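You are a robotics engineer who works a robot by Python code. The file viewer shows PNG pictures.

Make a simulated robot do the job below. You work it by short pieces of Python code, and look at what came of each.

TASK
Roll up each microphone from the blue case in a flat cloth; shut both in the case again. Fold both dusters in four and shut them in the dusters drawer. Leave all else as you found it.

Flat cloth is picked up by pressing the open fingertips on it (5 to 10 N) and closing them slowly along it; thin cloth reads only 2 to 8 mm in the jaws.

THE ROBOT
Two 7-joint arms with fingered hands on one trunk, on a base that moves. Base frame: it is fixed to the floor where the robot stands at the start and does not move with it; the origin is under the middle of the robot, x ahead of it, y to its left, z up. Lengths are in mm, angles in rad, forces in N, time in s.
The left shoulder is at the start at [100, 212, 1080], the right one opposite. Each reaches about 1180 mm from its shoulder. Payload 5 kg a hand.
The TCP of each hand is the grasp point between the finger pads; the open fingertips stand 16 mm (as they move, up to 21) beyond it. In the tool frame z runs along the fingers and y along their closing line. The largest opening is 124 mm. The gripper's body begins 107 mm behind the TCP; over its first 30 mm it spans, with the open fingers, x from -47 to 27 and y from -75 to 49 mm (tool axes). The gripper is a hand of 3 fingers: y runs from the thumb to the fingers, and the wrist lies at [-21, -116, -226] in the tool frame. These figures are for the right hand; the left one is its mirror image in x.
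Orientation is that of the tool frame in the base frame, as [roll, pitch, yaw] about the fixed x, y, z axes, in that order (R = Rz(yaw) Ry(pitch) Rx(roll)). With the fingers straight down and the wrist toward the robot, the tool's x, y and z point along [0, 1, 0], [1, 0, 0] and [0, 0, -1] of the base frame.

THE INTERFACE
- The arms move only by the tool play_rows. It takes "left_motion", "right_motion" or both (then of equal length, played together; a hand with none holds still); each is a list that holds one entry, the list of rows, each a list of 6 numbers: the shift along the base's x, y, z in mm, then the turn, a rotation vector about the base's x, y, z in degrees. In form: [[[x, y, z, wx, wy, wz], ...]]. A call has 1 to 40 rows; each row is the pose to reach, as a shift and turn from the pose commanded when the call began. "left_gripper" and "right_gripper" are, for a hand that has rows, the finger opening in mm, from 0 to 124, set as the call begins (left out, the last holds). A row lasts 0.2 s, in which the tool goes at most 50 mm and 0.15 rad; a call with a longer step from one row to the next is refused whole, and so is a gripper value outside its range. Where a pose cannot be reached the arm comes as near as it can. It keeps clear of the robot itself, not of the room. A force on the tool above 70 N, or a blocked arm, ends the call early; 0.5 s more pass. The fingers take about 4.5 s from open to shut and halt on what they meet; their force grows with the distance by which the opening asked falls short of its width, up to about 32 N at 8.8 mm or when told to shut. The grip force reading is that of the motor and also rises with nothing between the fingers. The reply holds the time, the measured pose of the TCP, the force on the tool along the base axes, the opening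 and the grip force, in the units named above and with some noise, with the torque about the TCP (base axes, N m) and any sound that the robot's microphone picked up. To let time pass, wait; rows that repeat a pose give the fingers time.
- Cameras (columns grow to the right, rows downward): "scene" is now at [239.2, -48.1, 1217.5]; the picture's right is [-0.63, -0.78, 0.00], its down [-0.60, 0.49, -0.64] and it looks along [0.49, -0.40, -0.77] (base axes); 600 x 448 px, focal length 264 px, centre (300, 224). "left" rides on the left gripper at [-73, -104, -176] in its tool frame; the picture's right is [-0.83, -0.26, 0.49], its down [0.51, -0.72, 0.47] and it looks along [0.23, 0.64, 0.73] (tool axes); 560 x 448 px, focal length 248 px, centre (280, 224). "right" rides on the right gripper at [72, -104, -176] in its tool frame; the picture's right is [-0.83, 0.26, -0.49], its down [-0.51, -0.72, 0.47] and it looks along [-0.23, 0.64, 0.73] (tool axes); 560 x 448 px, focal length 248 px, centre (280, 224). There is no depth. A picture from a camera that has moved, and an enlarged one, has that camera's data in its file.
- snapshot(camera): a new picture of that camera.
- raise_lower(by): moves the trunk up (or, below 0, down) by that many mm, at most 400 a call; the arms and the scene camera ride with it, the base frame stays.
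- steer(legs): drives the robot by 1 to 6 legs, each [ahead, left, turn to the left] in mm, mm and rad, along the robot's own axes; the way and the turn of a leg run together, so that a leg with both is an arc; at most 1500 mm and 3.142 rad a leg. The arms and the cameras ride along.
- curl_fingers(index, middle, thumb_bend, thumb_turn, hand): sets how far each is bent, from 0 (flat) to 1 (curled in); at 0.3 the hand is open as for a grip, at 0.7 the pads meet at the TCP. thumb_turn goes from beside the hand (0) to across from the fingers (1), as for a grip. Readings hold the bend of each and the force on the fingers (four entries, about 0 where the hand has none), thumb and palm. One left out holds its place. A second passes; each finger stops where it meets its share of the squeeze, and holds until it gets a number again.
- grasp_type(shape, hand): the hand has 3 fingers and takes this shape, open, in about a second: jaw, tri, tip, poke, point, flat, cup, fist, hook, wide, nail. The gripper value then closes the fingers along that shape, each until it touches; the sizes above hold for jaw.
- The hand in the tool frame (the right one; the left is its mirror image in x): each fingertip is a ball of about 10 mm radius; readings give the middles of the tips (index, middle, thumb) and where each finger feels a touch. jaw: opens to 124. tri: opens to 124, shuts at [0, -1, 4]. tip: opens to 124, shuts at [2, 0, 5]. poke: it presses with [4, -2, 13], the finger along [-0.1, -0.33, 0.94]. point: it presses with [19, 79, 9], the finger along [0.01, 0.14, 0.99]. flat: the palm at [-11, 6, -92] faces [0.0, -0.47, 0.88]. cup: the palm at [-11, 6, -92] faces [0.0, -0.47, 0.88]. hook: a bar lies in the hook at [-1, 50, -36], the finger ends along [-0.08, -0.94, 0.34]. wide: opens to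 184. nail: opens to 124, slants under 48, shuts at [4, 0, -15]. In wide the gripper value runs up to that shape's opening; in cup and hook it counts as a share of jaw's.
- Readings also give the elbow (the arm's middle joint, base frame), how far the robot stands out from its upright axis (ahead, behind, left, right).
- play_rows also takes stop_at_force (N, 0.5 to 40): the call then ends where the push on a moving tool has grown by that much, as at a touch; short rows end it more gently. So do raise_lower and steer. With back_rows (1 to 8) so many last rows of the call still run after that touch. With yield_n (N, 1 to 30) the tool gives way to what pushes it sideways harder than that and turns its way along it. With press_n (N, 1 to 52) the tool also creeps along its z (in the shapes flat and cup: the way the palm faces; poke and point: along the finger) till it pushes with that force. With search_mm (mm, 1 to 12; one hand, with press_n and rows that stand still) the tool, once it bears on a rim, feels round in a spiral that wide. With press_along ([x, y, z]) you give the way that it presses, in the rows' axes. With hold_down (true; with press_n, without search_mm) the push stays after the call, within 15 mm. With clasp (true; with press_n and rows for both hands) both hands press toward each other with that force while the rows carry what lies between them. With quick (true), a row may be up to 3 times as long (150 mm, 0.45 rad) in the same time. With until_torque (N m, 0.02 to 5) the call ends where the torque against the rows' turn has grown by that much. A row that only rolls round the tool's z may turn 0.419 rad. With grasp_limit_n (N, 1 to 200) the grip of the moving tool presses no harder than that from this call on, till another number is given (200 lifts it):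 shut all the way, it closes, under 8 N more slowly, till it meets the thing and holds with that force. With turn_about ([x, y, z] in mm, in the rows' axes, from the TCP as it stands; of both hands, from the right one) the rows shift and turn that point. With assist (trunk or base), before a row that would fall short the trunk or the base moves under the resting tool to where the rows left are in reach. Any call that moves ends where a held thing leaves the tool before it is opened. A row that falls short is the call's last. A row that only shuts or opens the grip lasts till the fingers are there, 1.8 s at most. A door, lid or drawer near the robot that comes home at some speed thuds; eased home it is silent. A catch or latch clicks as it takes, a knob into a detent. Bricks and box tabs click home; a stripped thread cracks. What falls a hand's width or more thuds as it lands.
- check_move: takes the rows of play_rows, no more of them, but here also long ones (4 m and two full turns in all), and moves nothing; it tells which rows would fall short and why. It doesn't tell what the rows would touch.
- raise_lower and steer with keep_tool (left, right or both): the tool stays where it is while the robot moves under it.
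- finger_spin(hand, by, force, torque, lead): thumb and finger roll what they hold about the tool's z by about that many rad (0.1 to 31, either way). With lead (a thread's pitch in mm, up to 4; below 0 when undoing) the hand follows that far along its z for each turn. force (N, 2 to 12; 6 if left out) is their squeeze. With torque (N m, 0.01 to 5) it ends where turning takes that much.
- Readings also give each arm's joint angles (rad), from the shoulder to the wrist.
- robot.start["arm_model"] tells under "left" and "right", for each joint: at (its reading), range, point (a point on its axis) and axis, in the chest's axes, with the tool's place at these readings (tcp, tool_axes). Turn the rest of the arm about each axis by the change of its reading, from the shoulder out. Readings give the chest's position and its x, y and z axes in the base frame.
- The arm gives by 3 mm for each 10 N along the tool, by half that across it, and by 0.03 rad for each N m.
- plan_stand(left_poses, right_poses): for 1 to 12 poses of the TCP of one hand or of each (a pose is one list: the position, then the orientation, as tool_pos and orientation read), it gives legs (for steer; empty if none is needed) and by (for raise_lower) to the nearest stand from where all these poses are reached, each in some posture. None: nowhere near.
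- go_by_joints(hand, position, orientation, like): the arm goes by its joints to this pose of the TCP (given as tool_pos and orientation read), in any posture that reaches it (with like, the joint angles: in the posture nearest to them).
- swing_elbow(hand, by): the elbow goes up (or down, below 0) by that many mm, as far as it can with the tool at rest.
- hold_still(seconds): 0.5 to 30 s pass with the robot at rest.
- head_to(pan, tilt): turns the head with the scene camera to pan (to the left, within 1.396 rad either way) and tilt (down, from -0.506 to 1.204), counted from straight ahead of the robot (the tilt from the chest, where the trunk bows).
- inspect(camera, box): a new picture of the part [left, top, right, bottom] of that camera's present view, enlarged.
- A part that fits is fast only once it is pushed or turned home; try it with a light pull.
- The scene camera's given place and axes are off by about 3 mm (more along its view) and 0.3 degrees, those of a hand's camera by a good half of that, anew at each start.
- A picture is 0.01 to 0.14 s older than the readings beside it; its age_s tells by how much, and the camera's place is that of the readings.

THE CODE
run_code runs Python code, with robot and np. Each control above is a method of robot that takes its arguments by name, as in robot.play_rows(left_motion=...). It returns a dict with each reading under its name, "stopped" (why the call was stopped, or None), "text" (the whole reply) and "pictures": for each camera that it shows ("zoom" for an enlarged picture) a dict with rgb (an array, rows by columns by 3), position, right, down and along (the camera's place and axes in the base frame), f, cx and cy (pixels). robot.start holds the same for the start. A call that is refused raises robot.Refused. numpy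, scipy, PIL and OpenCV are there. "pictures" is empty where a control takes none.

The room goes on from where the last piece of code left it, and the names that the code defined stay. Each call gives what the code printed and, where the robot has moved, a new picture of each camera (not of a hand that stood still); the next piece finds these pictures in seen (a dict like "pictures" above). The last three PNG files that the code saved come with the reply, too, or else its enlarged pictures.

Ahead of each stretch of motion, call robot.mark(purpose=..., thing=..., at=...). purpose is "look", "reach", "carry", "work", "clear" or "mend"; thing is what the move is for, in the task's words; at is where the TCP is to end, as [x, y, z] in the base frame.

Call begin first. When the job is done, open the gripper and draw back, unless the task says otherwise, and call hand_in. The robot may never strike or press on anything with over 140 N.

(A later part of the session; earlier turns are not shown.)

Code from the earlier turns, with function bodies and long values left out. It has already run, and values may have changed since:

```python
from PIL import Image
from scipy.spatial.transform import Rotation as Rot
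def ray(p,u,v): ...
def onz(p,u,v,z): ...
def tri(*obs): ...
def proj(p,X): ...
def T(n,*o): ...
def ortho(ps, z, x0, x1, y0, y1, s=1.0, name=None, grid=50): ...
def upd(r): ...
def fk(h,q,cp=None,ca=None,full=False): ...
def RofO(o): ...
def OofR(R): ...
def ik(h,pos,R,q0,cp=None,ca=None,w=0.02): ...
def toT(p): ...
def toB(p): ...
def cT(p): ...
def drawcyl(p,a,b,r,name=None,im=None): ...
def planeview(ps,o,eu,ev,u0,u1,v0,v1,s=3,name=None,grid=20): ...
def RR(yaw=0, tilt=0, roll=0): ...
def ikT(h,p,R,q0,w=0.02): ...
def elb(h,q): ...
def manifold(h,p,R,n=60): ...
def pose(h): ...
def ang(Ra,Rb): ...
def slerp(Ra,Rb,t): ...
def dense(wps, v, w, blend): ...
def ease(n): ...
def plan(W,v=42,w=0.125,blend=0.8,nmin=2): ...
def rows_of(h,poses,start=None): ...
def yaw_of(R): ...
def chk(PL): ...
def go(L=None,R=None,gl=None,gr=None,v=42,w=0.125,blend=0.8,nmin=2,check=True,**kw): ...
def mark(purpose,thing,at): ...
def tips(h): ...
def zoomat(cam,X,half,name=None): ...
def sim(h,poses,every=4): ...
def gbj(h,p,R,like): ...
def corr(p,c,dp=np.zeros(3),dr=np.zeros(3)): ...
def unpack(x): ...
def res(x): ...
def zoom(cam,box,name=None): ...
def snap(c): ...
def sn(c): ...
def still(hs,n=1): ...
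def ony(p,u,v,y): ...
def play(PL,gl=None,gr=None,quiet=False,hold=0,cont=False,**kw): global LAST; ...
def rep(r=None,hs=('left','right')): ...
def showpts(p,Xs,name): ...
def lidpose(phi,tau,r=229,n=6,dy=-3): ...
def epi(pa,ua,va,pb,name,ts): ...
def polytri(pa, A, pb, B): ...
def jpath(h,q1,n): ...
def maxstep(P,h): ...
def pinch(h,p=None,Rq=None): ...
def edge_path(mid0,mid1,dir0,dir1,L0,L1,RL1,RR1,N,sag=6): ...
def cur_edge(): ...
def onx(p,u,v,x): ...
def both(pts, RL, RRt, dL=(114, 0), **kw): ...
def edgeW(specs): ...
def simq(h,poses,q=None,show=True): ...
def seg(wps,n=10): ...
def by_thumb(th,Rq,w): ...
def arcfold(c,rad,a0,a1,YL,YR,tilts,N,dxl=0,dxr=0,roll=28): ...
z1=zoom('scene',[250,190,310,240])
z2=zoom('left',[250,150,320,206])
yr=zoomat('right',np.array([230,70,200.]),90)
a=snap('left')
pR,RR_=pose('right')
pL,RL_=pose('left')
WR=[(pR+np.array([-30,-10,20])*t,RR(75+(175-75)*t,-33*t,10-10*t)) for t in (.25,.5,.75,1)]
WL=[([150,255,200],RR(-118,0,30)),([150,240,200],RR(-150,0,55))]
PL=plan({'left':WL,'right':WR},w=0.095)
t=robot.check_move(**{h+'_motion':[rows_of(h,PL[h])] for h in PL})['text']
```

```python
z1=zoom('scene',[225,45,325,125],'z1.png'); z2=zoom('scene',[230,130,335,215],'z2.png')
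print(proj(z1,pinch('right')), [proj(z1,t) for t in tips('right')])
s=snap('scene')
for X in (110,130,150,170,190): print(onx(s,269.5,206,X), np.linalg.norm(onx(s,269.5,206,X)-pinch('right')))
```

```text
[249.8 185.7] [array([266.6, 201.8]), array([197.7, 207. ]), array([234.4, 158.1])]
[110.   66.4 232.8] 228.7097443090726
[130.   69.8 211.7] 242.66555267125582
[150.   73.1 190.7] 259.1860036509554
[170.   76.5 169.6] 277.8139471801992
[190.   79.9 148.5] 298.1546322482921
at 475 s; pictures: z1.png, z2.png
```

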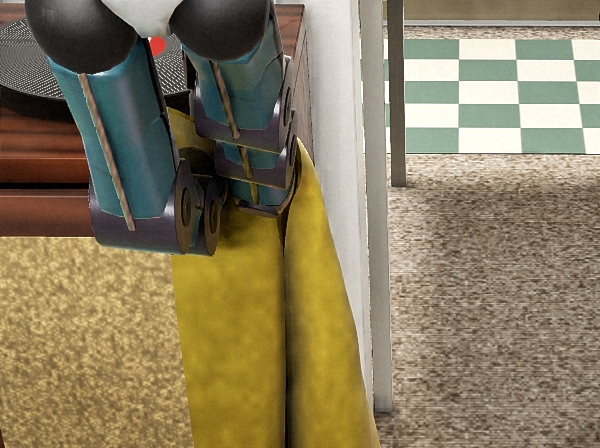

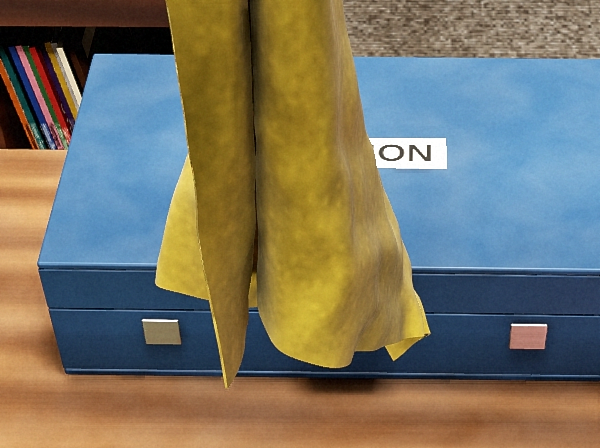

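```python
z1=zoom('scene',[278,165,318,205],'z1.png'); z2=zoom('left',[215,305,325,375],'z2.png'); z3=zoom('right',[205,250,295,300],'z3.png')
```

```text
at 475 s; pictures: z1.png, z2.png, z3.png
```

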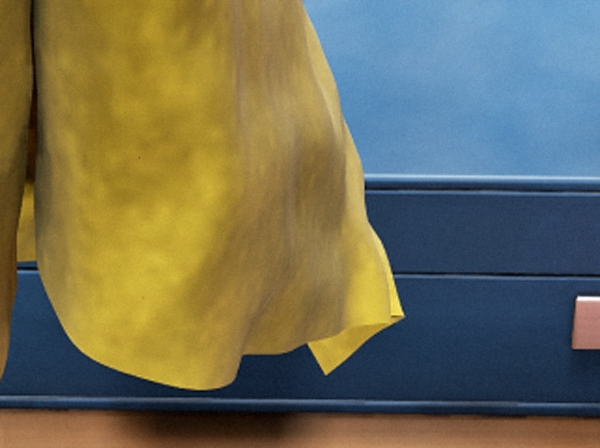

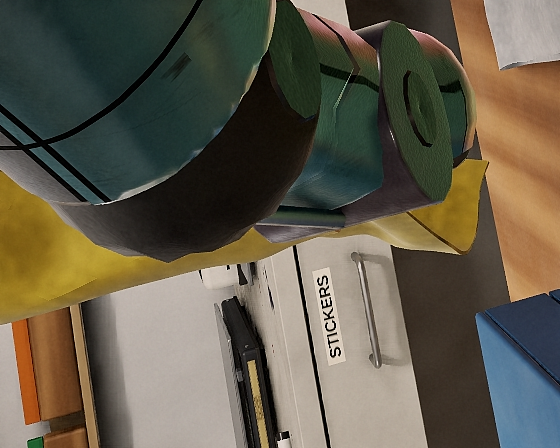

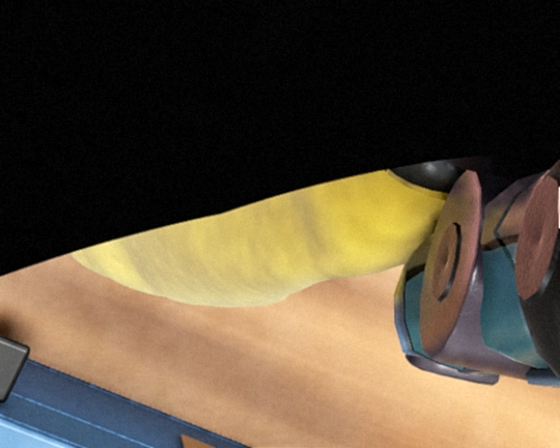

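```python
pR,RR_=pose('right'); pL,RL_=pose('left')
WR=[(pR+np.array([20,-30,0])*t,RR(175-60*t,-33,0)) for t in (.33,.66,1)]
Rt=RR(25,0,-80)
# roll about the fingers, the way that unwinds the wrist
def rollpath(Ra,Rb,sgn,n=4):
    za,zb=Ra[:,2],Rb[:,2]; ax=np.cross(za,zb); an=np.arctan2(np.linalg.norm(ax),za@zb); ax/=np.linalg.norm(ax)
    S=Rot.from_rotvec(ax*an).as_matrix(); M=(S@Ra).T@Rb; ph=np.arctan2(M[1,0],M[0,0])
    if np.sign(ph)!=sgn: ph+=sgn*2*np.pi
    return [Rot.from_rotvec(ax*an*t).as_matrix()@Ra@Rot.from_rotvec([0,0,ph*t]).as_matrix() for t in np.arange(1,n+1)/n],ph
for sg in(1,-1):
    Rs_,ph=rollpath(RL_,Rt,sg); print(sg,np.degrees(ph))
    WL=[(pL+(np.array([165,175,205])-pL)*t,Rq) for t,Rq in zip((.1,.3,.6,1),Rs_)]
    PL=plan({'left':WL,'right':WR},w=0.14); print(len(PL['left']))
    ql=simq('left',PL['left']); qr=simq('right',PL['right'])
```

```text
1 182.1429451504386
25
left [165. 175. 205.] [1.96, 1.25, -2.23, 2.26, -0.88, -0.71, -2.63] [-225.  661.  450.] margin 0.01 err 0.540
right [210.  30. 450.] [2.32, 0.35, -1.56, 1.54, 1.94, -1.66, -0.78] [  37. -336.  630.] margin 0.24 err 0.000
-1 -177.8570548495614
25
left [165. 175. 205.] [0.5, 1.12, -0.54, 2.26, 2.85, 0.37, -0.41] [-353.  638.  254.] margin 0.01 err 0.000
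right [210.  30. 450.] [2.32, 0.35, -1.56, 1.54, 1.94, -1.66, -0.78] [  37. -336.  630.] margin 0.24 err 0.000
at 475 s; pictures: none, as the robot has not moved
```

```python
for yr_,yl_,rl_,Pl,Pr in [(115,25,-80,[175,175,205],[210,30,450]),(90,0,-80,[205,175,205],[210,30,450]),(90,0,-80,[215,150,205],[220,10,450]),(100,5,-90,[215,150,205],[220,10,450])]:
    WR=[(pR+(np.array(Pr)-pR)*t,RR(175+(yr_-175)*t,-33,0)) for t in (.33,.66,1)]
    WL=[([165,235,200],RR(-100,0,30)),([185,220,200],RR(-55,0,-20)),([190,200,200],RR(-20,0,-55)),(Pl,RR(yl_,0,rl_))]
    PL=plan({'left':WL,'right':WR},w=0.14,blend=2); print(len(PL['left']))
    ql=simq('left',PL['left']); qr=simq('right',PL['right'])
```

```text
30
left [175. 175. 205.] [1.32, 1.29, -1.49, 2.24, 2.38, 0.55, 0.27] [-271.  666.  376.] margin 0.28 err 0.001
right [210.  30. 450.] [2.32, 0.35, -1.56, 1.54, 1.94, -1.66, -0.78] [  37. -336.  630.] margin 0.24 err 0.000
28
left [205. 175. 205.] [0.8, 1.09, -0.68, 1.93, 2.36, -0.31, 0.15] [-287.  631.  265.] margin 0.44 err 0.000
right [210.  30. 450.] [2.35, 0.35, -1.61, 1.51, 1.94, -1.62, -0.39] [  33. -336.  642.] margin 0.24 err 0.000
28
left [215. 150. 205.] [0.87, 1.06, -0.75, 1.93, 2.27, -0.27, 0.24] [-267.  622.  260.] margin 0.44 err 0.000
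right [220.  10. 450.] [2.35, 0.38, -1.61, 1.5, 1.93, -1.63, -0.42] [  30. -349.  638.] margin 0.24 err 0.000
29
left [215. 150. 205.] [0.66, 0.94, -0.55, 1.93, 2.42, -0.23, 0.08] [-300.  592.  197.] margin 0.44 err 0.000
right [220.  10. 450.] [2.34, 0.38, -1.59, 1.51, 1.93, -1.64, -0.58] [  32. -348.  634.] margin 0.24 err 0.000
at 475 s; pictures: none, as the robot has not moved
```

```python
Pr=[220,10,450]; Pl=[218,160,205]
WR=[(pR+(np.array(Pr)-pR)*t,RR(175+(95-175)*t,-33,0)) for t in (.33,.66,1)]
WL=[([165,235,200],RR(-100,0,30)),([185,220,200],RR(-55,0,-20)),([195,195,200],RR(-20,0,-55)),(Pl,RR(3,0,-80))]
PL=plan({'left':WL,'right':WR},w=0.135,blend=2)
simq('left',PL['left']); print(maxstep(PL['left'],'left'))
t=robot.check_move(**{h+'_motion':[rows_of(h,PL[h])] for h in PL})['text']; print(t[:60]); assert t.startswith('every')
mark('reach','yellow duster',Pl)
play(PL,gl=40,cont=True)
upd(robot.hold_still(seconds=1.5))
ys=zoomat('scene',np.array([220,50,200.]),70,'z.png')
yl=zoomat('left',np.array([225,50,200.]),130,'h.png')
```

```text
left [218. 160. 205.] [0.86, 1.09, -0.76, 1.95, 2.25, -0.21, 0.27] [-274.  628.  267.] margin 0.44 err 0.000
(np.float64(9.447307149545054), np.float64(0.13231405128960952))
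every row is in reach
left fingertips at the last pose, as n
L p [218.  159.9 205.4] z^ [0.05, -0.98, -0.18] yaw 3 F [ 0.3 -0.1  0.5] w 40.4 g 0.0 elb [-272.  628.  269.] q [0.87, 1.09, -0.77, 1.95, 2.25, -0.21, 0.28]
R p [219.7  10.4 450.1] z^ [0.05, -0.55, -0.84] yaw 95 F [-0.4 -0.   0. ] w 0.0 g 19.9 elb [  30. -347.  639.] q [2.35, 0.37, -1.61, 1.51, 1.94, -1.63, -0.5]
at 483 s; pictures: scene, right, left, z.png, h.png
```

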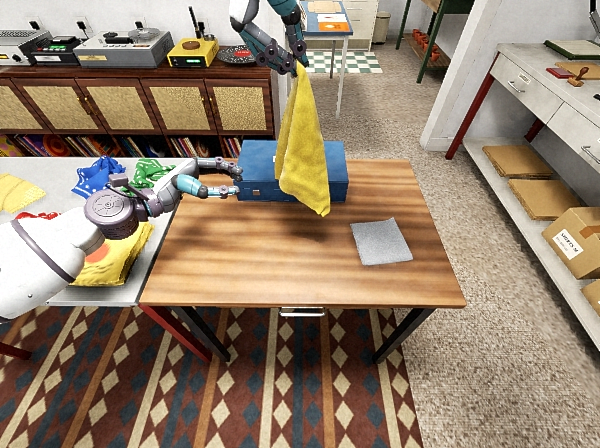

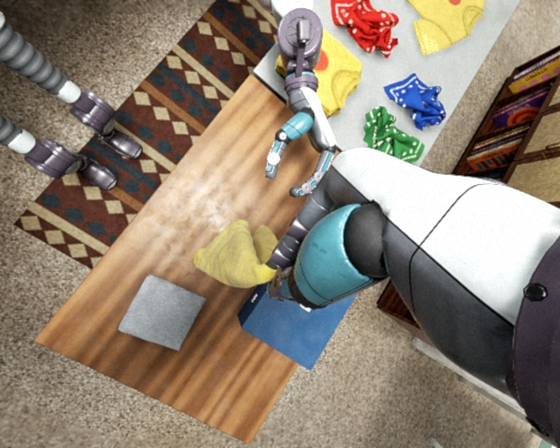

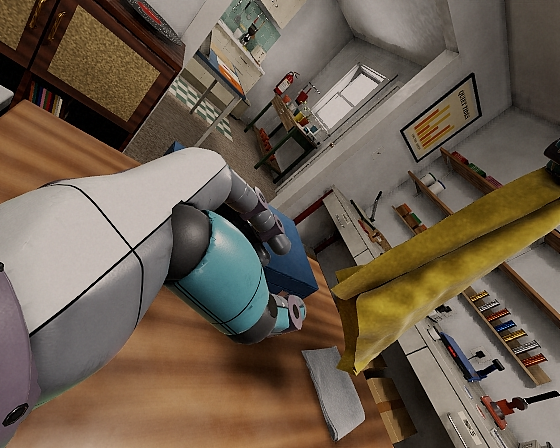

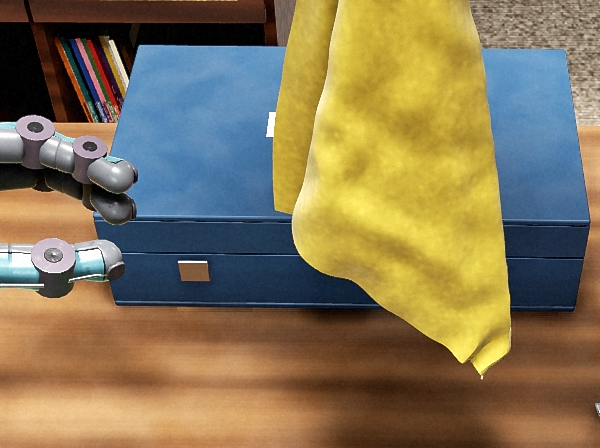

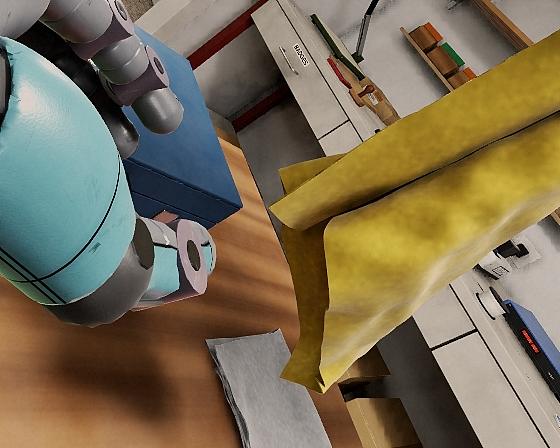

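```python
ys=zoom('scene',[255,135,315,195],'z.png'); yl=zoom('left',[310,240,410,320],'h.png')
yr=zoom('right',[190,205,300,295],'r.png')
```

```text
at 483 s; pictures: z.png, h.png, r.png
```

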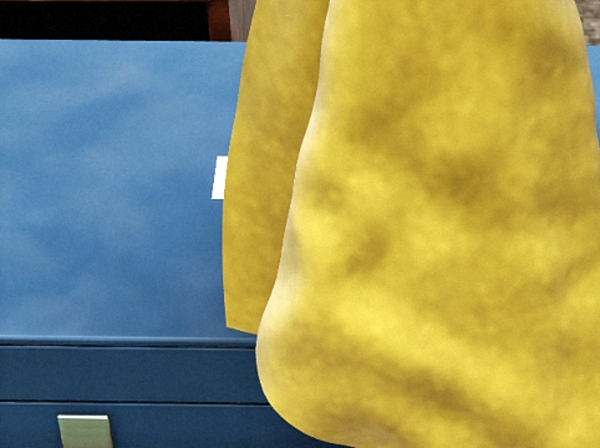

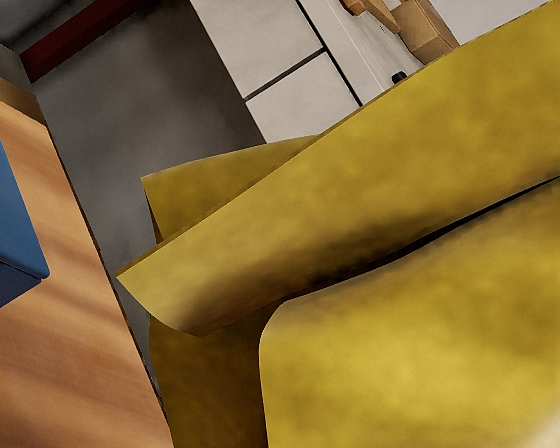

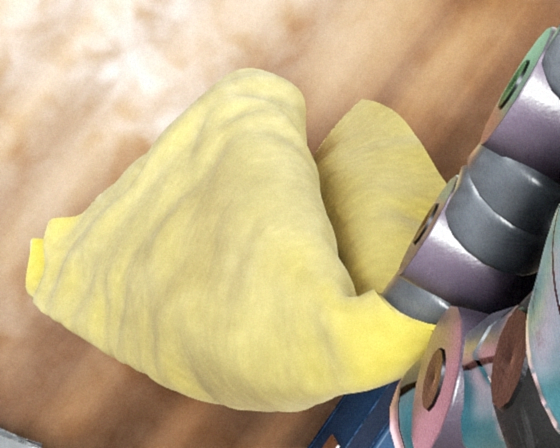

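```python
print('tip',tri((ys,226,327),(yl,115,277)),tri((ys,226,327),(yl,115,277),(yr,362,99)))
print(polytri(ys,[(223,280),(223,220),(230,140),(245,50)],yl,[(115,277),(160,246),(240,195),(330,135),(430,70),(550,5)]))
print(polytri(ys,[(240,330),(255,333)],yl,[(115,277),(135,298),(160,319),(200,336)]))
print(polytri(yl,[(135,298),(160,319),(200,336)],yr,[(362,99),(340,120),(325,140),(313,155)]))
print('bulge',polytri(ys,[(257,350),(275,290)],yr,[(200,90),(225,72),(245,68),(280,76),(300,90),(306,120)]))
```

```text
tip (array([229.4,  64.6, 203. ]), array([0.4, 0.4])) (array([226.7,  65.4, 204. ]), array([1.2, 2.3, 2.6]))
[[230.6  64.4 220.8   0. ]
 [232.1  62.8 243.2   0.1]
 [235.1  58.9 270.3   0.1]
 [237.2  52.7 299.7   0.1]]
[[227.2  59.9 203.2   0. ]
 [226.5  55.1 202.6   0. ]]
[[223.7  64.5 205.5   0. ]
 [221.8  54.8 204.8   0. ]
 [220.8  40.1 205.8   0. ]]
bulge [[188.2  50.8 229.    0. ]
 [205.3  45.8 237.9   0. ]]
at 483 s; pictures: none, as the robot has not moved
```

```python
Rg4=RR(-10,0,-105); Pp=np.array([226,47.5,221.]); Pt=Pp-4.5*Rg4[:,2]
W=[(Pt-50*Rg4[:,2],Rg4),(Pt,Rg4)]
PL=plan({'left':W},v=22); sim('left',PL['left'],3); print((Pt+Rg4@np.array([21,-116,-226])).round())
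mark('reach','yellow duster',Pt)
go(L=W,v=22,gl=26)
ys=zoom('scene',[245,140,315,200],'z.png'); yl=zoom('left',[245,205,365,305],'h.png')
yr=zoom('right',[200,195,300,275],'r.png')
```

```text
0 [218.8 156.5 205.2] [0.84, 1.06, -0.72, 1.93, 2.27, -0.24, 0.25] [-273.  622.  256.] 0.0
3 [229.5 119.  206.3] [0.73, 0.79, -0.52, 1.77, 2.46, -0.52, 0.07] [-263.  542.  153.] 0.0
6 [230.   70.3 214.8] [0.74, 0.65, -0.52, 1.72, 2.51, -0.58, 0.04] [-246.  491.  116.] 0.0
8 [226.8  51.8 219.8] [0.75, 0.64, -0.55, 1.74, 2.49, -0.54, 0.05] [-242.  487.  114.] 0.0
[149. 282. 141.]
L p [226.5  51.5 219.7] z^ [-0.17, -0.95, 0.26] yaw -10 F [ 0.1 -0.2  0.6] w 26.6 g 0.1 elb [-247.  476.  105.] q [0.73, 0.61, -0.5, 1.74, 2.42, -0.56, 0.1]
at 485 s; pictures: scene, left, z.png, h.png, r.png
```

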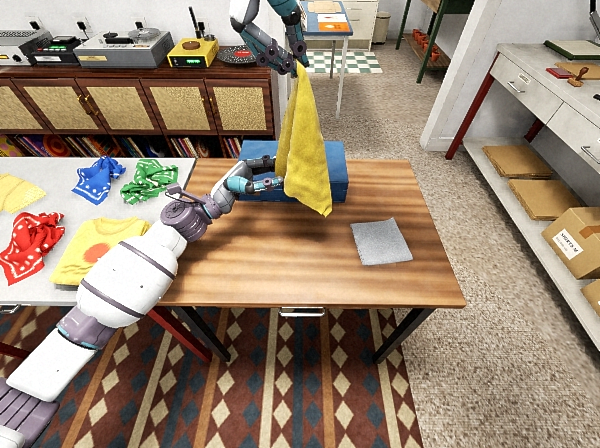

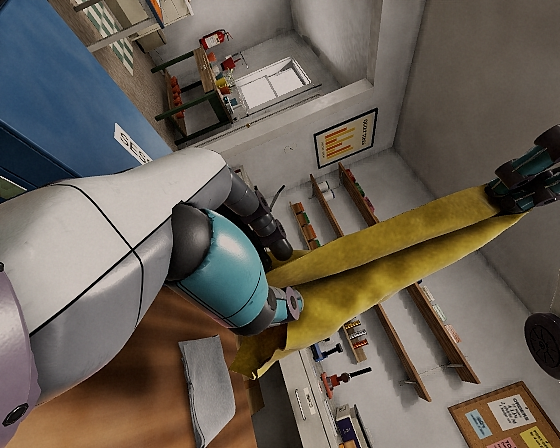

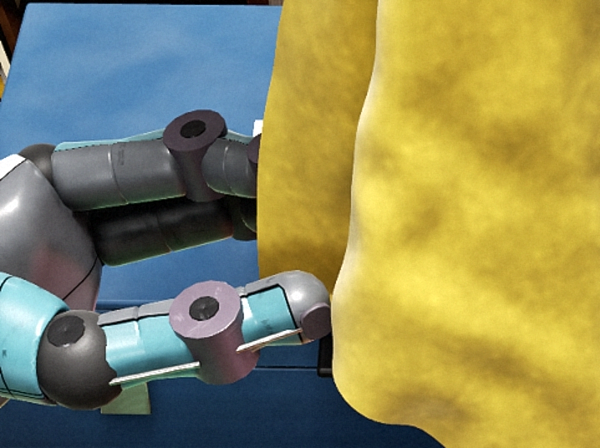

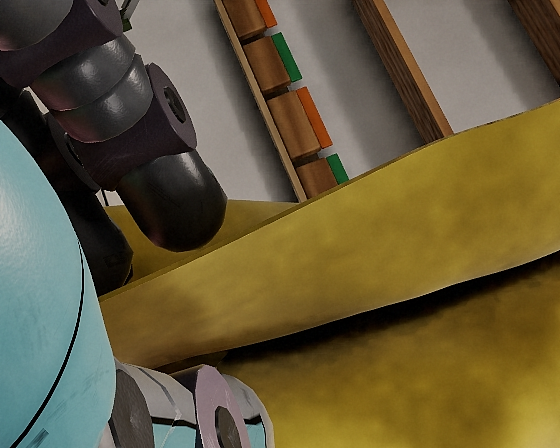

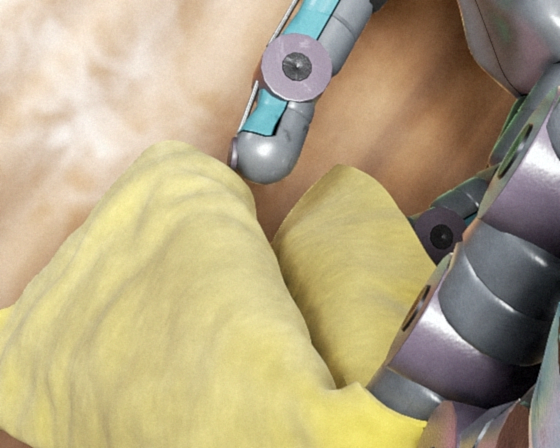

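```python
p,Rq=pose('left'); pc=pinch('left')
E=polytri(ys,[(259,275),(257,230),(258,170),(268,100)],yl,[(60,320),(100,300),(200,256),(310,203),(420,150),(550,103)])
print(np.round((E[:,:3]-pc)@Rq,1),E[:,3], E[:,:3])
print(proj(yr,pc),proj(yr,tips('left')[2]),proj(ys,pc),proj(ys,tips('left')[2]))
print(ony(yr,341,164,60),onz(yr,341,164,204))
```

```text
[[  5.4  -1.  -20.5]
 [-11.3   0.1 -15.6]
 [-31.7   2.7  -8.8]
 [-52.9   6.9   0.7]] [0.1 0.1 0.1 0.1] [[227.9  65.5 210.4]
 [228.9  64.9 227.8]
 [231.2  63.2 249.3]
 [234.7  58.7 272.2]]
[326.4 216.3] [272.9 161.4] [314.2 254.2] [296.4 306.3]
[214.8  60.  252.4] [222.7  65.4 204. ]
at 485 s; pictures: none, as the robot has not moved
```

```python
p,Rq=pose('left')
play({'left':[(p+Rq[:,1]*min(1,.3*(i+1)),Rq) for i in range(7)]},gl=0,grasp_limit_n=20)
ys=zoom('scene',[245,140,315,200],'z.png'); yl=zoom('left',[245,205,365,305],'h.png')
yr=zoom('right',[200,195,300,275],'r.png')
print(np.linalg.norm(pinch('left')-pinch('right')))
```

```text
L p [227.7  51.5 219.6] z^ [-0.17, -0.95, 0.26] yaw -10 F [ 0.1 -0.2  0.8] w 0.0 g 19.8 elb [-246.  475.  105.] q [0.73, 0.61, -0.5, 1.74, 2.42, -0.56, 0.1]
229.33942883826842
at 489 s; pictures: scene, left, z.png, h.png, r.png
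```

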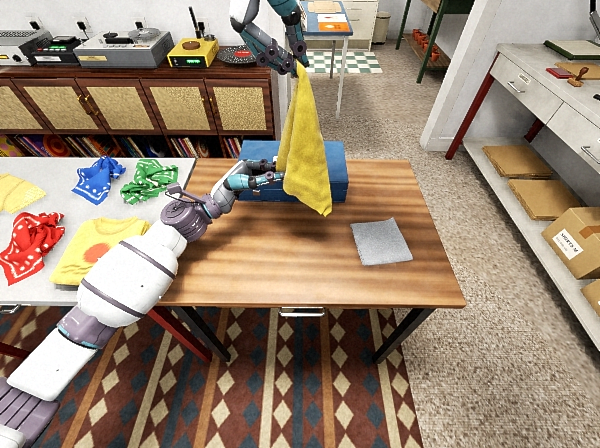

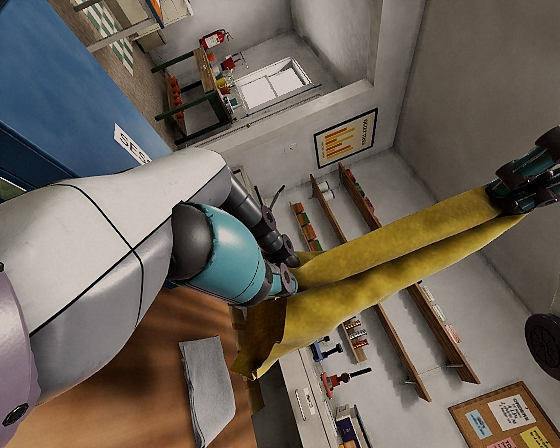

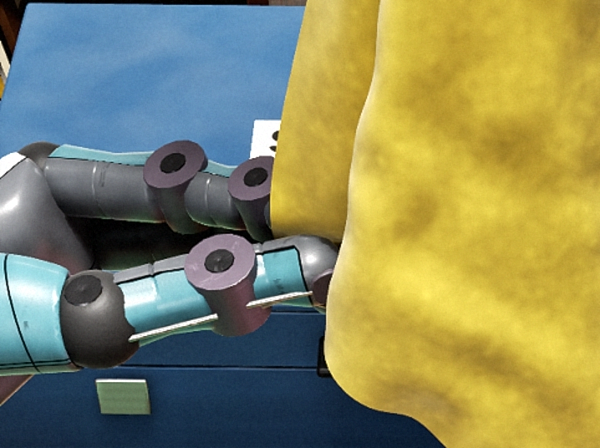

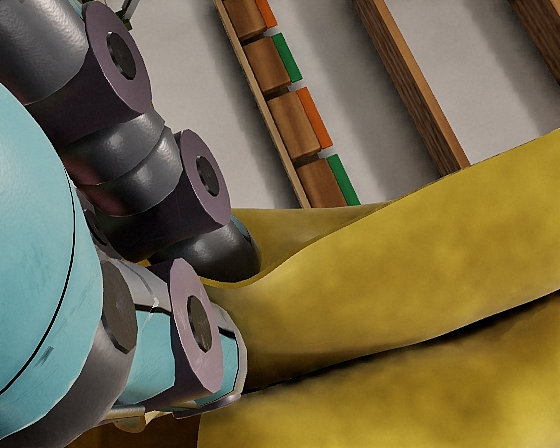

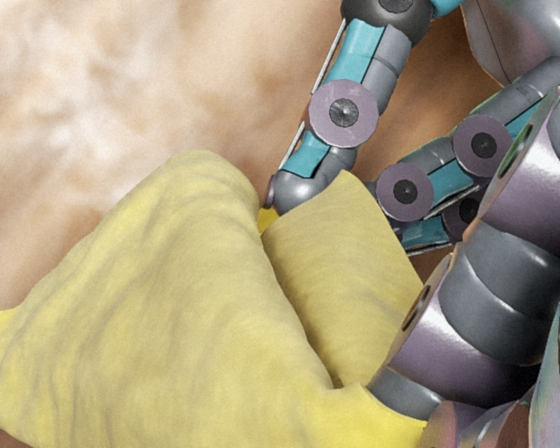

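```python
pl,pr=pinch('left'),pinch('right'); d0=(pl-pr)/np.linalg.norm(pl-pr); m0=(pl+pr)/2
RLa=RR(-90,0,-15); RRa=RR(90,0,-40)
PL=edge_path(m0,np.array([141,30,325.]),d0,np.array([1.,0,0]),229,231,RLa,RRa,22,sag=5)
for h in PL: print(h,[tuple(np.round(p).astype(int).tolist()) for p,_ in PL[h]][::3],maxstep(PL[h],h))
ql=simq('left',PL['left']); qr=simq('right',PL['right'])
def two(Y,z,RLq,RRq,xl=257,xr=25): return (np.array([xl,Y,z])-4.5*RLq[:,2],RLq),(np.array([xr,Y,z])-4.5*RRq[:,2],RRq)
for nm,Ws in [('case1',[two(30,325,RLa,RRa),two(150,212,RLa,RRa),two(215,118,RLa,RRa),two(82,24,RR(-80,-20,-15),RR(52,20,-38))]),]:
    a=ql;b=qr
    for w0,w1 in zip(Ws,Ws[1:]):
        a=simq('left',seg([w0[0],w1[0]]),a); b=simq('right',seg([w0[1],w1[1]]),b)
```

```text
left [(229, 51, 220), (242, 51, 224), (254, 49, 234), (263, 46, 249), (269, 43, 267), (269, 38, 289), (264, 33, 313), (258, 30, 329)] (np.float64(8.957089236560147), np.float64(0.09980642462341768))
right [(217, 10, 450), (181, 11, 444), (144, 13, 433), (110, 15, 417), (80, 19, 397), (54, 23, 373), (33, 27, 347), (23, 30, 328)] (np.float64(13.053622264839914), np.float64(0.044294520818444975))
left [258.  30. 329.] [1.69, 0.47, -0.94, 1.42, 1.82, -1.64, -0.54] [ 24. 409. 370.] margin 0.37 err 0.000
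right [ 23.  30. 328.] [2.19, 0.77, -1.63, 2.5, 1.0, -0.98, 0.16] [ -38. -515.  551.] margin 0.01 err 0.312
left [258. 150. 216.] [1.53, 0.64, -0.93, 1.43, 1.81, -1.62, -0.77] [-34. 482. 321.] margin 0.37 err 0.000
right [ 22. 150. 215.] [2.0, 0.43, -1.8, 2.43, 0.49, -1.15, 0.49] [  51. -373.  477.] margin 0.01 err 0.289
left [258. 215. 122.] [1.42, 0.71, -0.94, 1.36, 1.79, -1.58, -0.95] [-68. 506. 291.] margin 0.39 err 0.000
right [ 22. 215. 121.] [1.84, 0.27, -1.89, 2.26, 0.3, -1.16, 0.53] [  65. -299.  397.] margin 0.09 err 0.000
left [258.  81.  28.] [1.46, 0.48, -1.15, 1.34, 1.44, -1.49, -0.53] [-15. 408. 269.] margin 0.44 err 0.000
right [22. 83. 27.] [1.43, 0.46, -1.96, 2.3, -0.39, -1.6, 1.01] [ -28. -390.  233.] margin 0.19 err 0.000
at 489 s; pictures: none, as the robot has not moved
```

```python
for Y0,rl,yw in [(60,-25,90),(60,-30,105),(40,-25,100),(60,-35,110)]:
    RRa=RR(yw,0,rl); print(Y0,rl,yw)
    PL=edge_path(m0,np.array([143,Y0,315.]),d0,np.array([1.,0,0]),229,231,RLa,RRa,22,sag=5)
    b=simq('right',PL['right'])
    Ws=[two(Y0,315,RLa,RRa),two(Y0+120,212,RLa,RRa),two(Y0+185,118,RLa,RR(85,0,-35)),two(Y0+52,24,RR(-80,-20,-15),RR(55,20,-38))]
    for w0,w1 in zip(Ws,Ws[1:]): b=simq('right',seg([w0[1],w1[1]]),b)
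```

```text
60 -25 90
right [ 26.  60. 319.] [2.14, 0.73, -1.57, 2.44, 1.19, -0.98, 0.17] [ -22. -498.  536.] margin 0.07 err 0.000
right [ 23. 180. 216.] [1.95, 0.41, -1.67, 2.3, 0.84, -1.04, 0.37] [  54. -365.  460.] margin 0.08 err 0.000
right [ 22. 245. 122.] [1.78, 0.2, -1.8, 2.19, 0.41, -1.23, 0.53] [  65. -268.  372.] margin 0.22 err 0.000
right [ 22. 113.  27.] [1.43, 0.42, -1.95, 2.27, -0.38, -1.56, 0.98] [ -22. -370.  228.] margin 0.23 err 0.000
60 -30 105
right [ 25.  59. 319.] [2.07, 0.79, -1.52, 2.43, 1.31, -0.87, -0.22] [ -36. -520.  510.] margin 0.08 err 0.000
right [ 23. 179. 216.] [1.88, 0.48, -1.62, 2.3, 0.92, -0.92, 0.0] [  41. -393.  430.] margin 0.09 err 0.000
right [ 22. 245. 122.] [1.64, 0.23, -1.69, 2.19, 0.39, -1.28, 0.4] [  47. -279.  316.] margin 0.22 err 0.000
right [ 22. 113.  27.] [1.29, 0.46, -1.82, 2.27, -0.43, -1.51, 0.85] [ -61. -387.  187.] margin 0.23 err 0.000
40 -25 100
right [ 26.  40. 319.] [2.09, 0.82, -1.53, 2.42, 1.38, -0.9, -0.17] [ -46. -530.  517.] margin 0.09 err 0.000
right [ 23. 160. 216.] [1.91, 0.5, -1.63, 2.3, 0.98, -0.93, 0.08] [  37. -405.  445.] margin 0.09 err 0.000
right [ 22. 225. 122.] [1.68, 0.27, -1.72, 2.23, 0.39, -1.26, 0.43] [  50. -298.  333.] margin 0.21 err 0.000
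right [22. 93. 27.] [1.32, 0.5, -1.85, 2.3, -0.43, -1.5, 0.88] [ -61. -406.  201.] margin 0.20 err 0.000
60 -35 110
right [ 25.  59. 319.] [2.03, 0.82, -1.51, 2.45, 1.28, -0.82, -0.34] [ -45. -531.  497.] margin 0.06 err 0.000
right [ 23. 179. 216.] [1.83, 0.5, -1.6, 2.32, 0.87, -0.89, -0.11] [  33. -404.  411.] margin 0.06 err 0.000
right [ 22. 245. 122.] [1.58, 0.23, -1.64, 2.19, 0.38, -1.31, 0.33] [  37. -281.  290.] margin 0.20 err 0.000
right [ 22. 113.  27.] [1.23, 0.47, -1.76, 2.27, -0.45, -1.48, 0.79] [ -81. -392.  169.] margin 0.23 err 0.000
at 489 s; pictures: none, as the robot has not moved
```

```python
RRa=RR(95,0,-27)
PL=edge_path(m0,np.array([143,55,318.]),d0,np.array([1.,0,0]),229,230,RLa,RRa,22,sag=5)
t=robot.check_move(**{h+'_motion':[rows_of(h,PL[h])] for h in PL})['text']; print(t[:60]); assert t.startswith('every')
mark('work','yellow duster',PL['left'][-1][0])
play(PL,cont=True)
upd(robot.hold_still(seconds=1))
ys=zoomat('scene',np.array([143,55,190.]),110,'z.png')
a=snap('left'); b=snap('right')
Image.fromarray(np.hstack([a['rgb'],b['rgb']])).resize((1680,672),Image.BICUBIC).save('h.png')
```

```text
every row is in reach
left fingertips at the last pose, as n
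L p [259.5  55.  322. ] z^ [-0.27, 0.0, -0.96] yaw -90 F [-0.1  0.5  0.1] w 0.0 g 19.6 elb [ 17. 422. 364.] q [1.67, 0.5, -0.92, 1.42, 1.82, -1.66, -0.57]
R p [ 25.8  54.7 321.9] z^ [0.45, 0.04, -0.89] yaw 95 F [ 0.1 -0.2 -0.1] w 0.0 g 20.0 elb [ -31. -511.  532.] q [2.13, 0.76, -1.56, 2.44, 1.23, -0.92, 0.04]
at 495 s; pictures: scene, right, left, z.png, h.png
```

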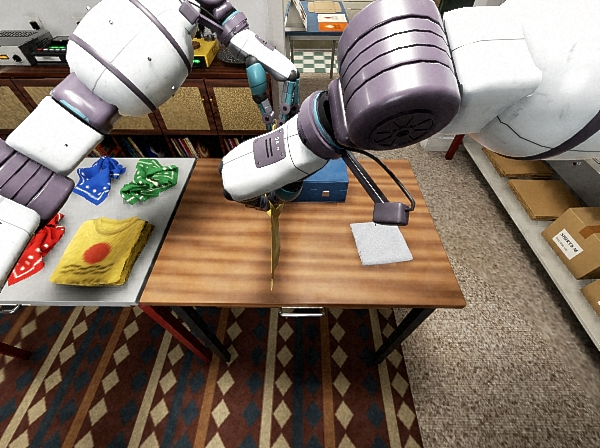

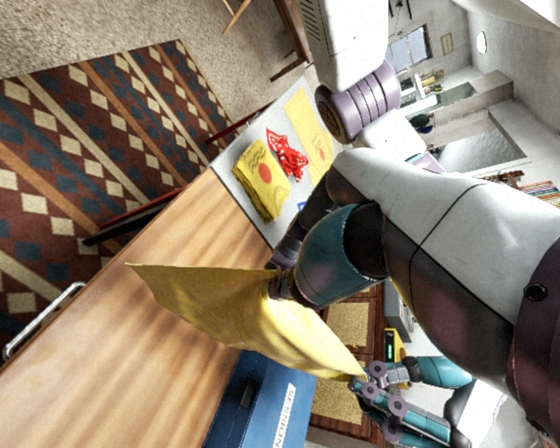

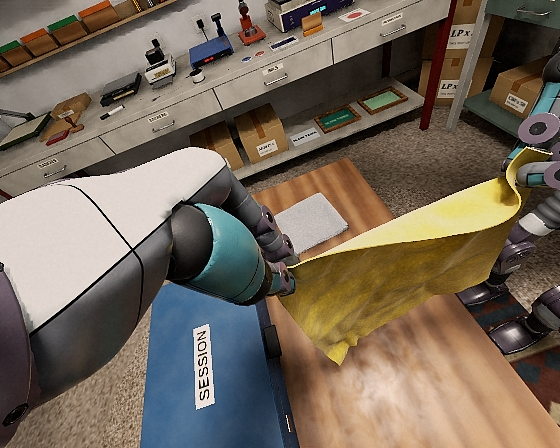

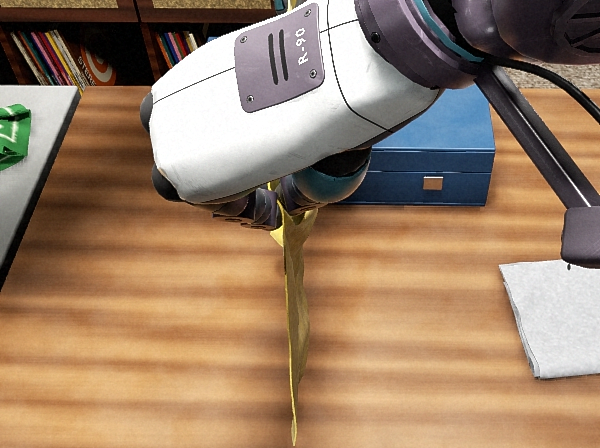

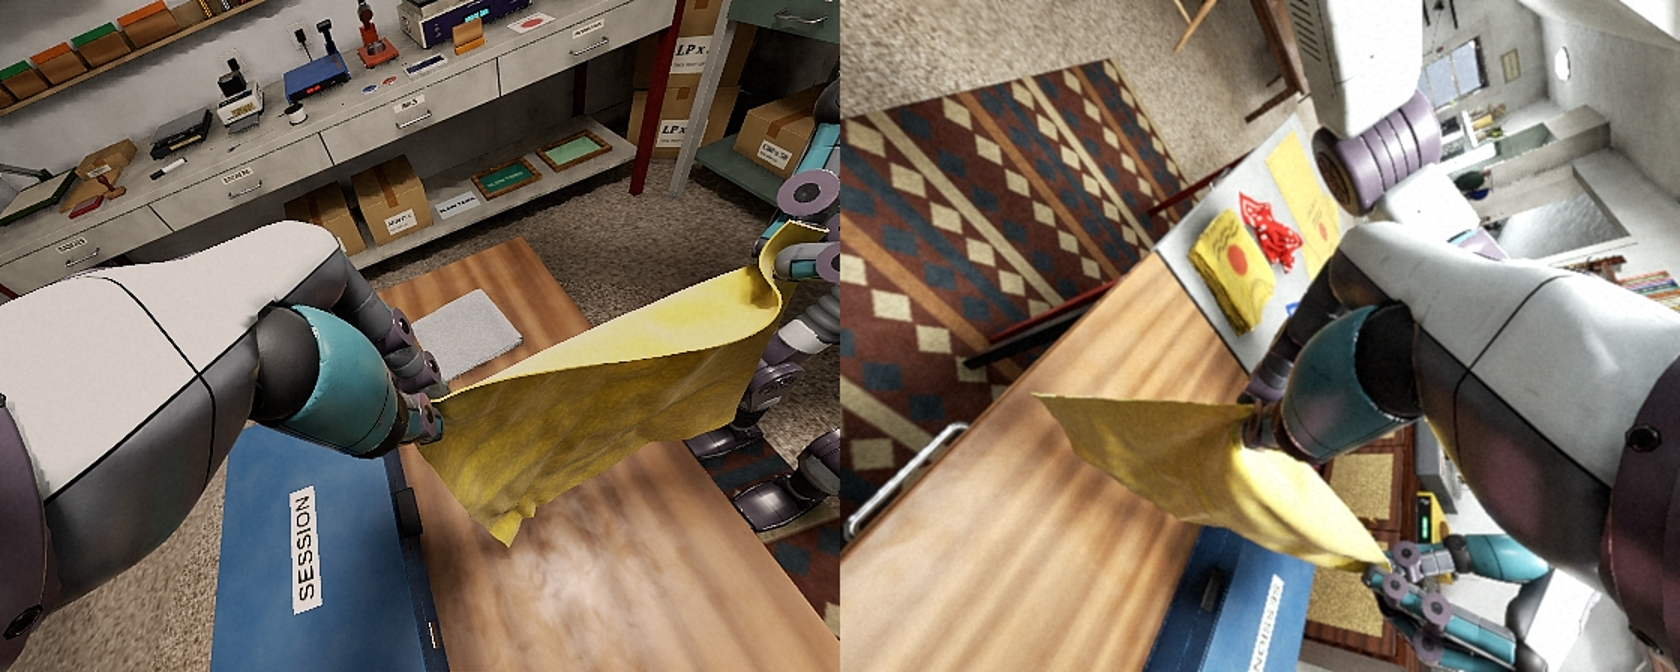

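```python
s=snap('scene')
print('near bottom',tri((s,271.5,291),(b,126,263)), ony(a,489,277,55))
print('far bottom',ony(a,340,365,55),ony(a,340,365,45))
print('top edge',[np.round(ony(a,u,v,60)).tolist() for u,v in[(300,265),(380,247),(450,237)]], ony(a,520,205,75),ony(a,528,148,55),ony(a,550,153,55))
zl=zoom('left',[290,290,410,386],'l.png'); zl2=zoom('left',[450,130,560,218],'l2.png')
```

```text
near bottom (array([-16.8,  63.3, 106.3]), array([0.7, 0.7])) [-32.   55.   58.8]
far bottom [ 252.2   55.  -246.4] [ 253.6   45.  -317.4]
top edge [[242.0, 60.0, 329.0], [171.0, 60.0, 307.0], [98.0, 60.0, 274.0]] [ 62.7  75.  317.5] [ 58.6  55.  357.7] [ 32.3  55.  340.8]
at 496 s; pictures: l.png, l2.png
```

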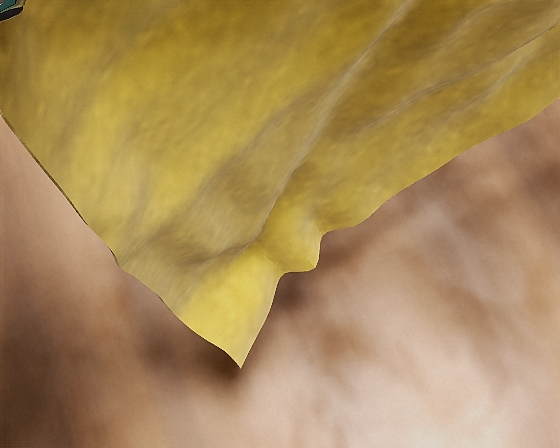

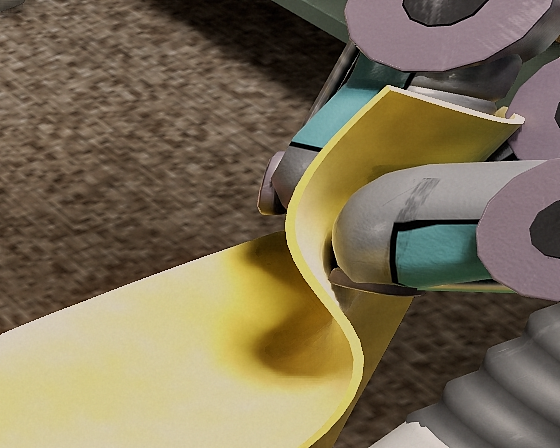

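```python
z1=zoom('left',[420,190,560,302]); z2=zoom('right',[110,230,290,374]); z3=zoom('scene',[235,195,315,300])
Image.fromarray(np.hstack([z1['rgb'],z2['rgb']])).save('h.png'); Image.fromarray(z3['rgb']).save('z.png')
print(tri((a,489,277),(b,126,263)),tri((a,489,277),(s,271.5,291)),tri((a,489,277),(s,271.5,291),(b,126,263)))
print(a['position'],b['position'])
```

```text
(array([-12.7,  65.2,  93.9]), array([2.5, 2.5])) (array([-10.6,  64.3,  95.1]), array([0.8, 0.8])) (array([-12. ,  65.1,  95.1]), array([2.2, 1. , 3. ]))
[237.1 161.5 509.3] [-108.3  -62.6  448.9]
at 496 s; pictures: h.png, z.png
```

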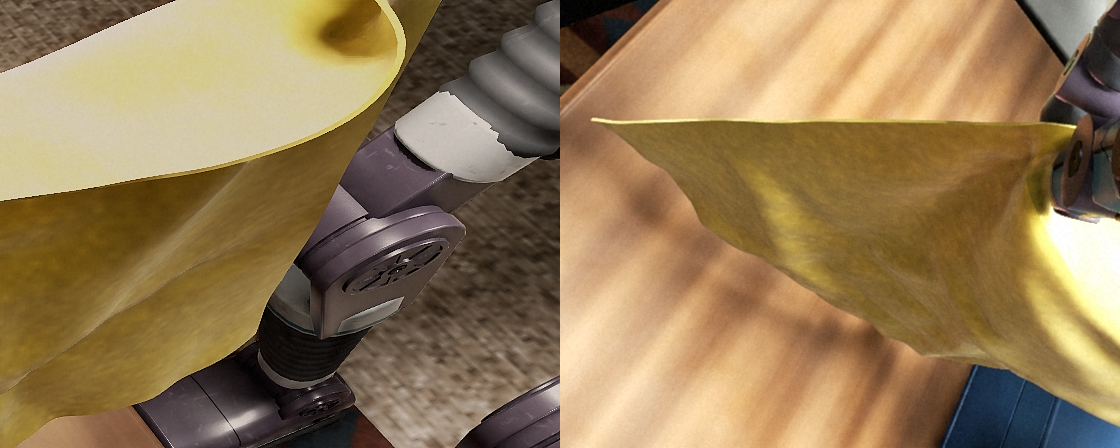

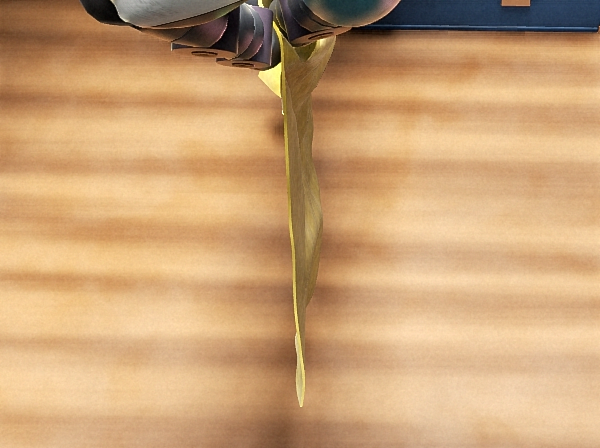

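```python
RLb=RR(-90,0,-10)
sp=[((150,72,268),0,234,RLb,RR(95,0,-34)),((153,125,222),0,236,RLb,RR(93,0,-40)),((153,180,185),0,236,RLb,RR(90,0,-43)),((153,243,112),0,235,RLb,RR(86,0,-43))]
W=edgeW(sp); PL=plan(W,v=24,blend=1)
simq('left',PL['left']); simq('right',PL['right'])
t=robot.check_move(**{h+'_motion':[rows_of(h,PL[h])] for h in PL})['text']; print(t[:60],len(PL['left'])); assert t.startswith('every')
mark('work','yellow duster',PL['left'][-1][0])
play(PL,cont=True)
ys=zoomat('scene',np.array([143,160,30.]),90,'z.png')
a=snap('left'); b=snap('right')
Image.fromarray(np.hstack([a['rgb'],b['rgb']])).resize((1680,672),Image.BICUBIC).save('h.png')
```

```text
left [271. 243. 118.] [1.4, 0.74, -0.91, 1.36, 1.75, -1.55, -1.03] [-79. 519. 292.] margin 0.36 err 0.000
right [ 32. 243. 114.] [1.67, 0.22, -1.78, 2.19, 0.23, -1.3, 0.41] [  50. -273.  323.] margin 0.03 err 0.000
every row is in reach
left fingertips at the last pose, as n 15
L p [271.3 243.2 117.9] z^ [-0.18, 0.0, -0.98] yaw -90 F [-0.2  0.5  0.2] w 0.0 g 19.8 elb [-79. 520. 293.] q [1.41, 0.74, -0.91, 1.36, 1.76, -1.54, -1.03]
R p [ 32.6 243.4 114.1] z^ [0.68, -0.05, -0.73] yaw 86 F [-0.2 -0.3 -0.1] w 0.0 g 19.7 elb [  51. -273.  325.] q [1.67, 0.22, -1.78, 2.19, 0.24, -1.29, 0.42]
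at 499 s; pictures: scene, right, left, z.png, h.png
```

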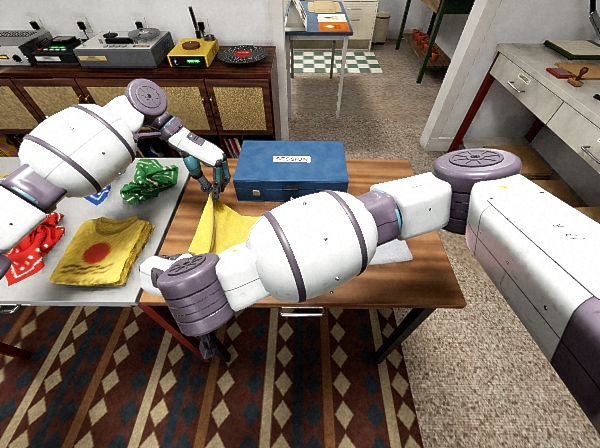

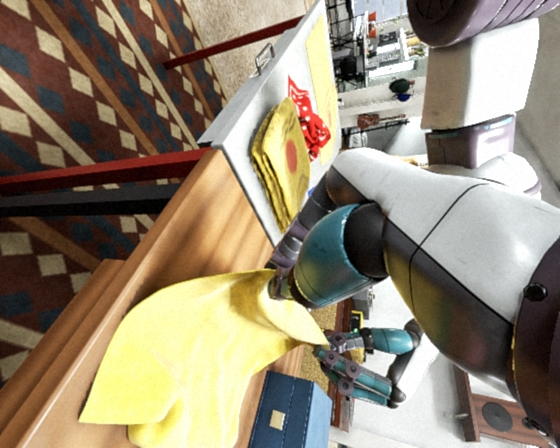

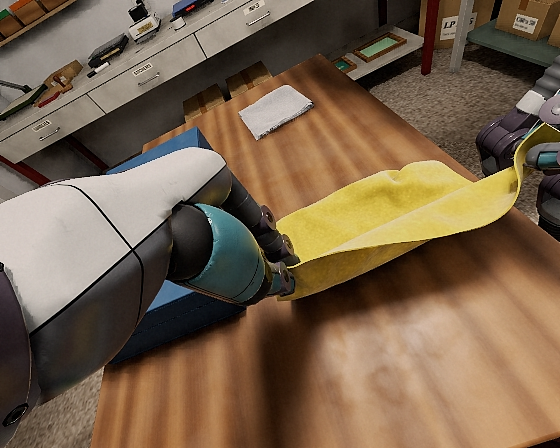

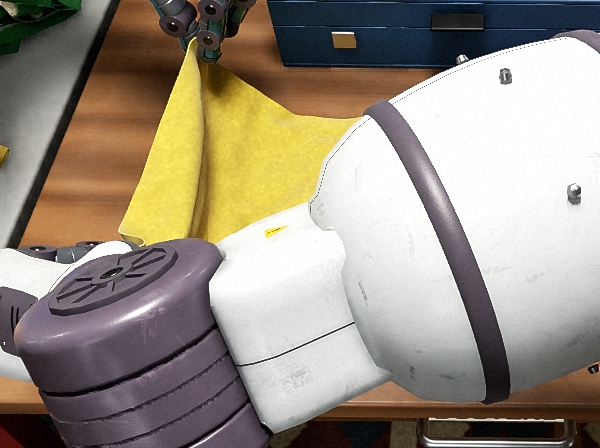

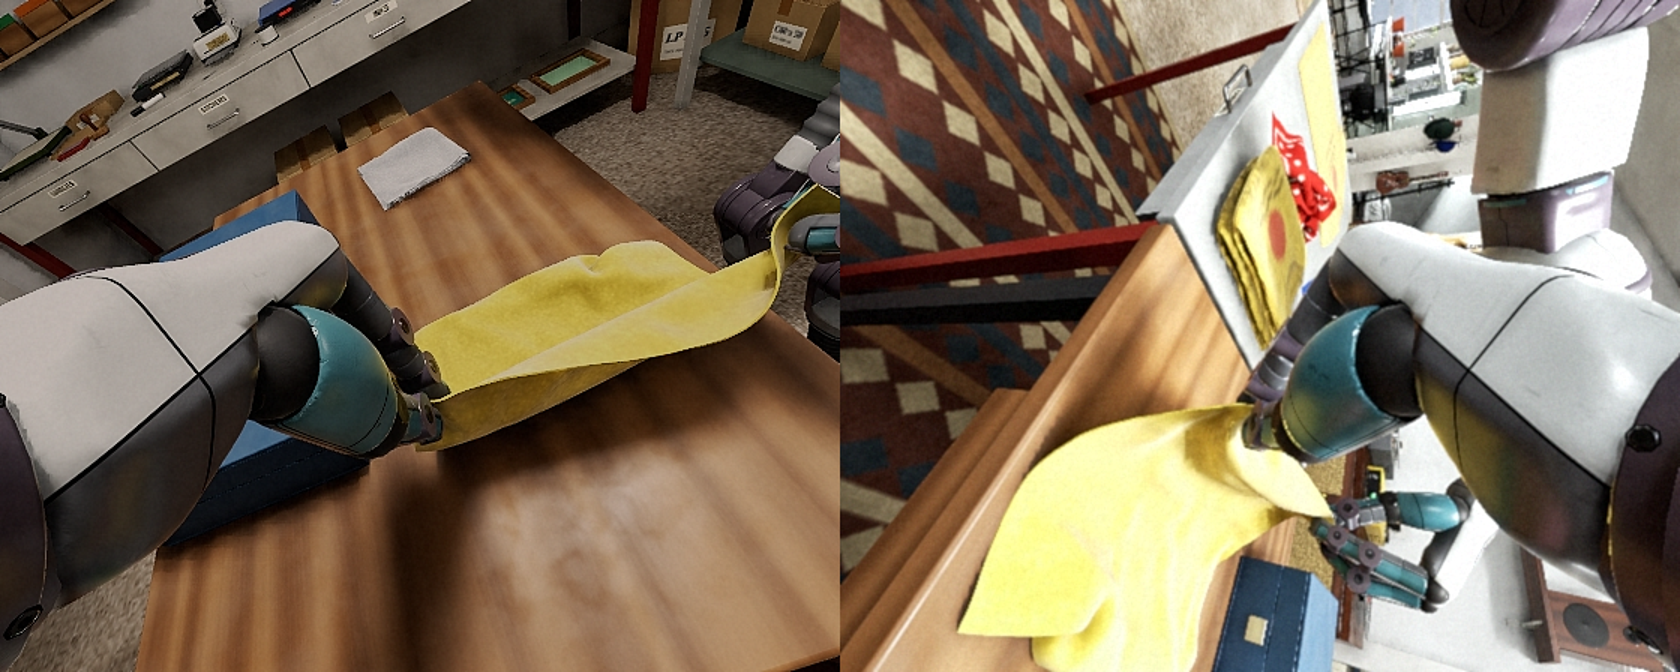

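```python
def orthos(ps,z,x0,x1,y0,y1,s,name,grid=20):
    ims=[]
    for p in ps:
        ortho(p,z,x0,x1,y0,y1,s,'/tmp/_t.png',grid=grid); ims.append(np.array(Image.open('/tmp/_t.png').convert('RGB')))
    import os; os.remove('/tmp/_t.png')
    Image.fromarray(np.hstack(ims)).save(name)
za=zoom('left',[260,110,530,326]); zb=zoom('right',[60,230,332,448])
Image.fromarray(np.hstack([za['rgb'],zb['rgb']])).resize((1680,672),Image.BICUBIC).save('h.png')
orthos([za,zb,ys],4,-20,320,20,290,2,'o.png')
```

```text
at 499 s; pictures: h.png, o.png
```

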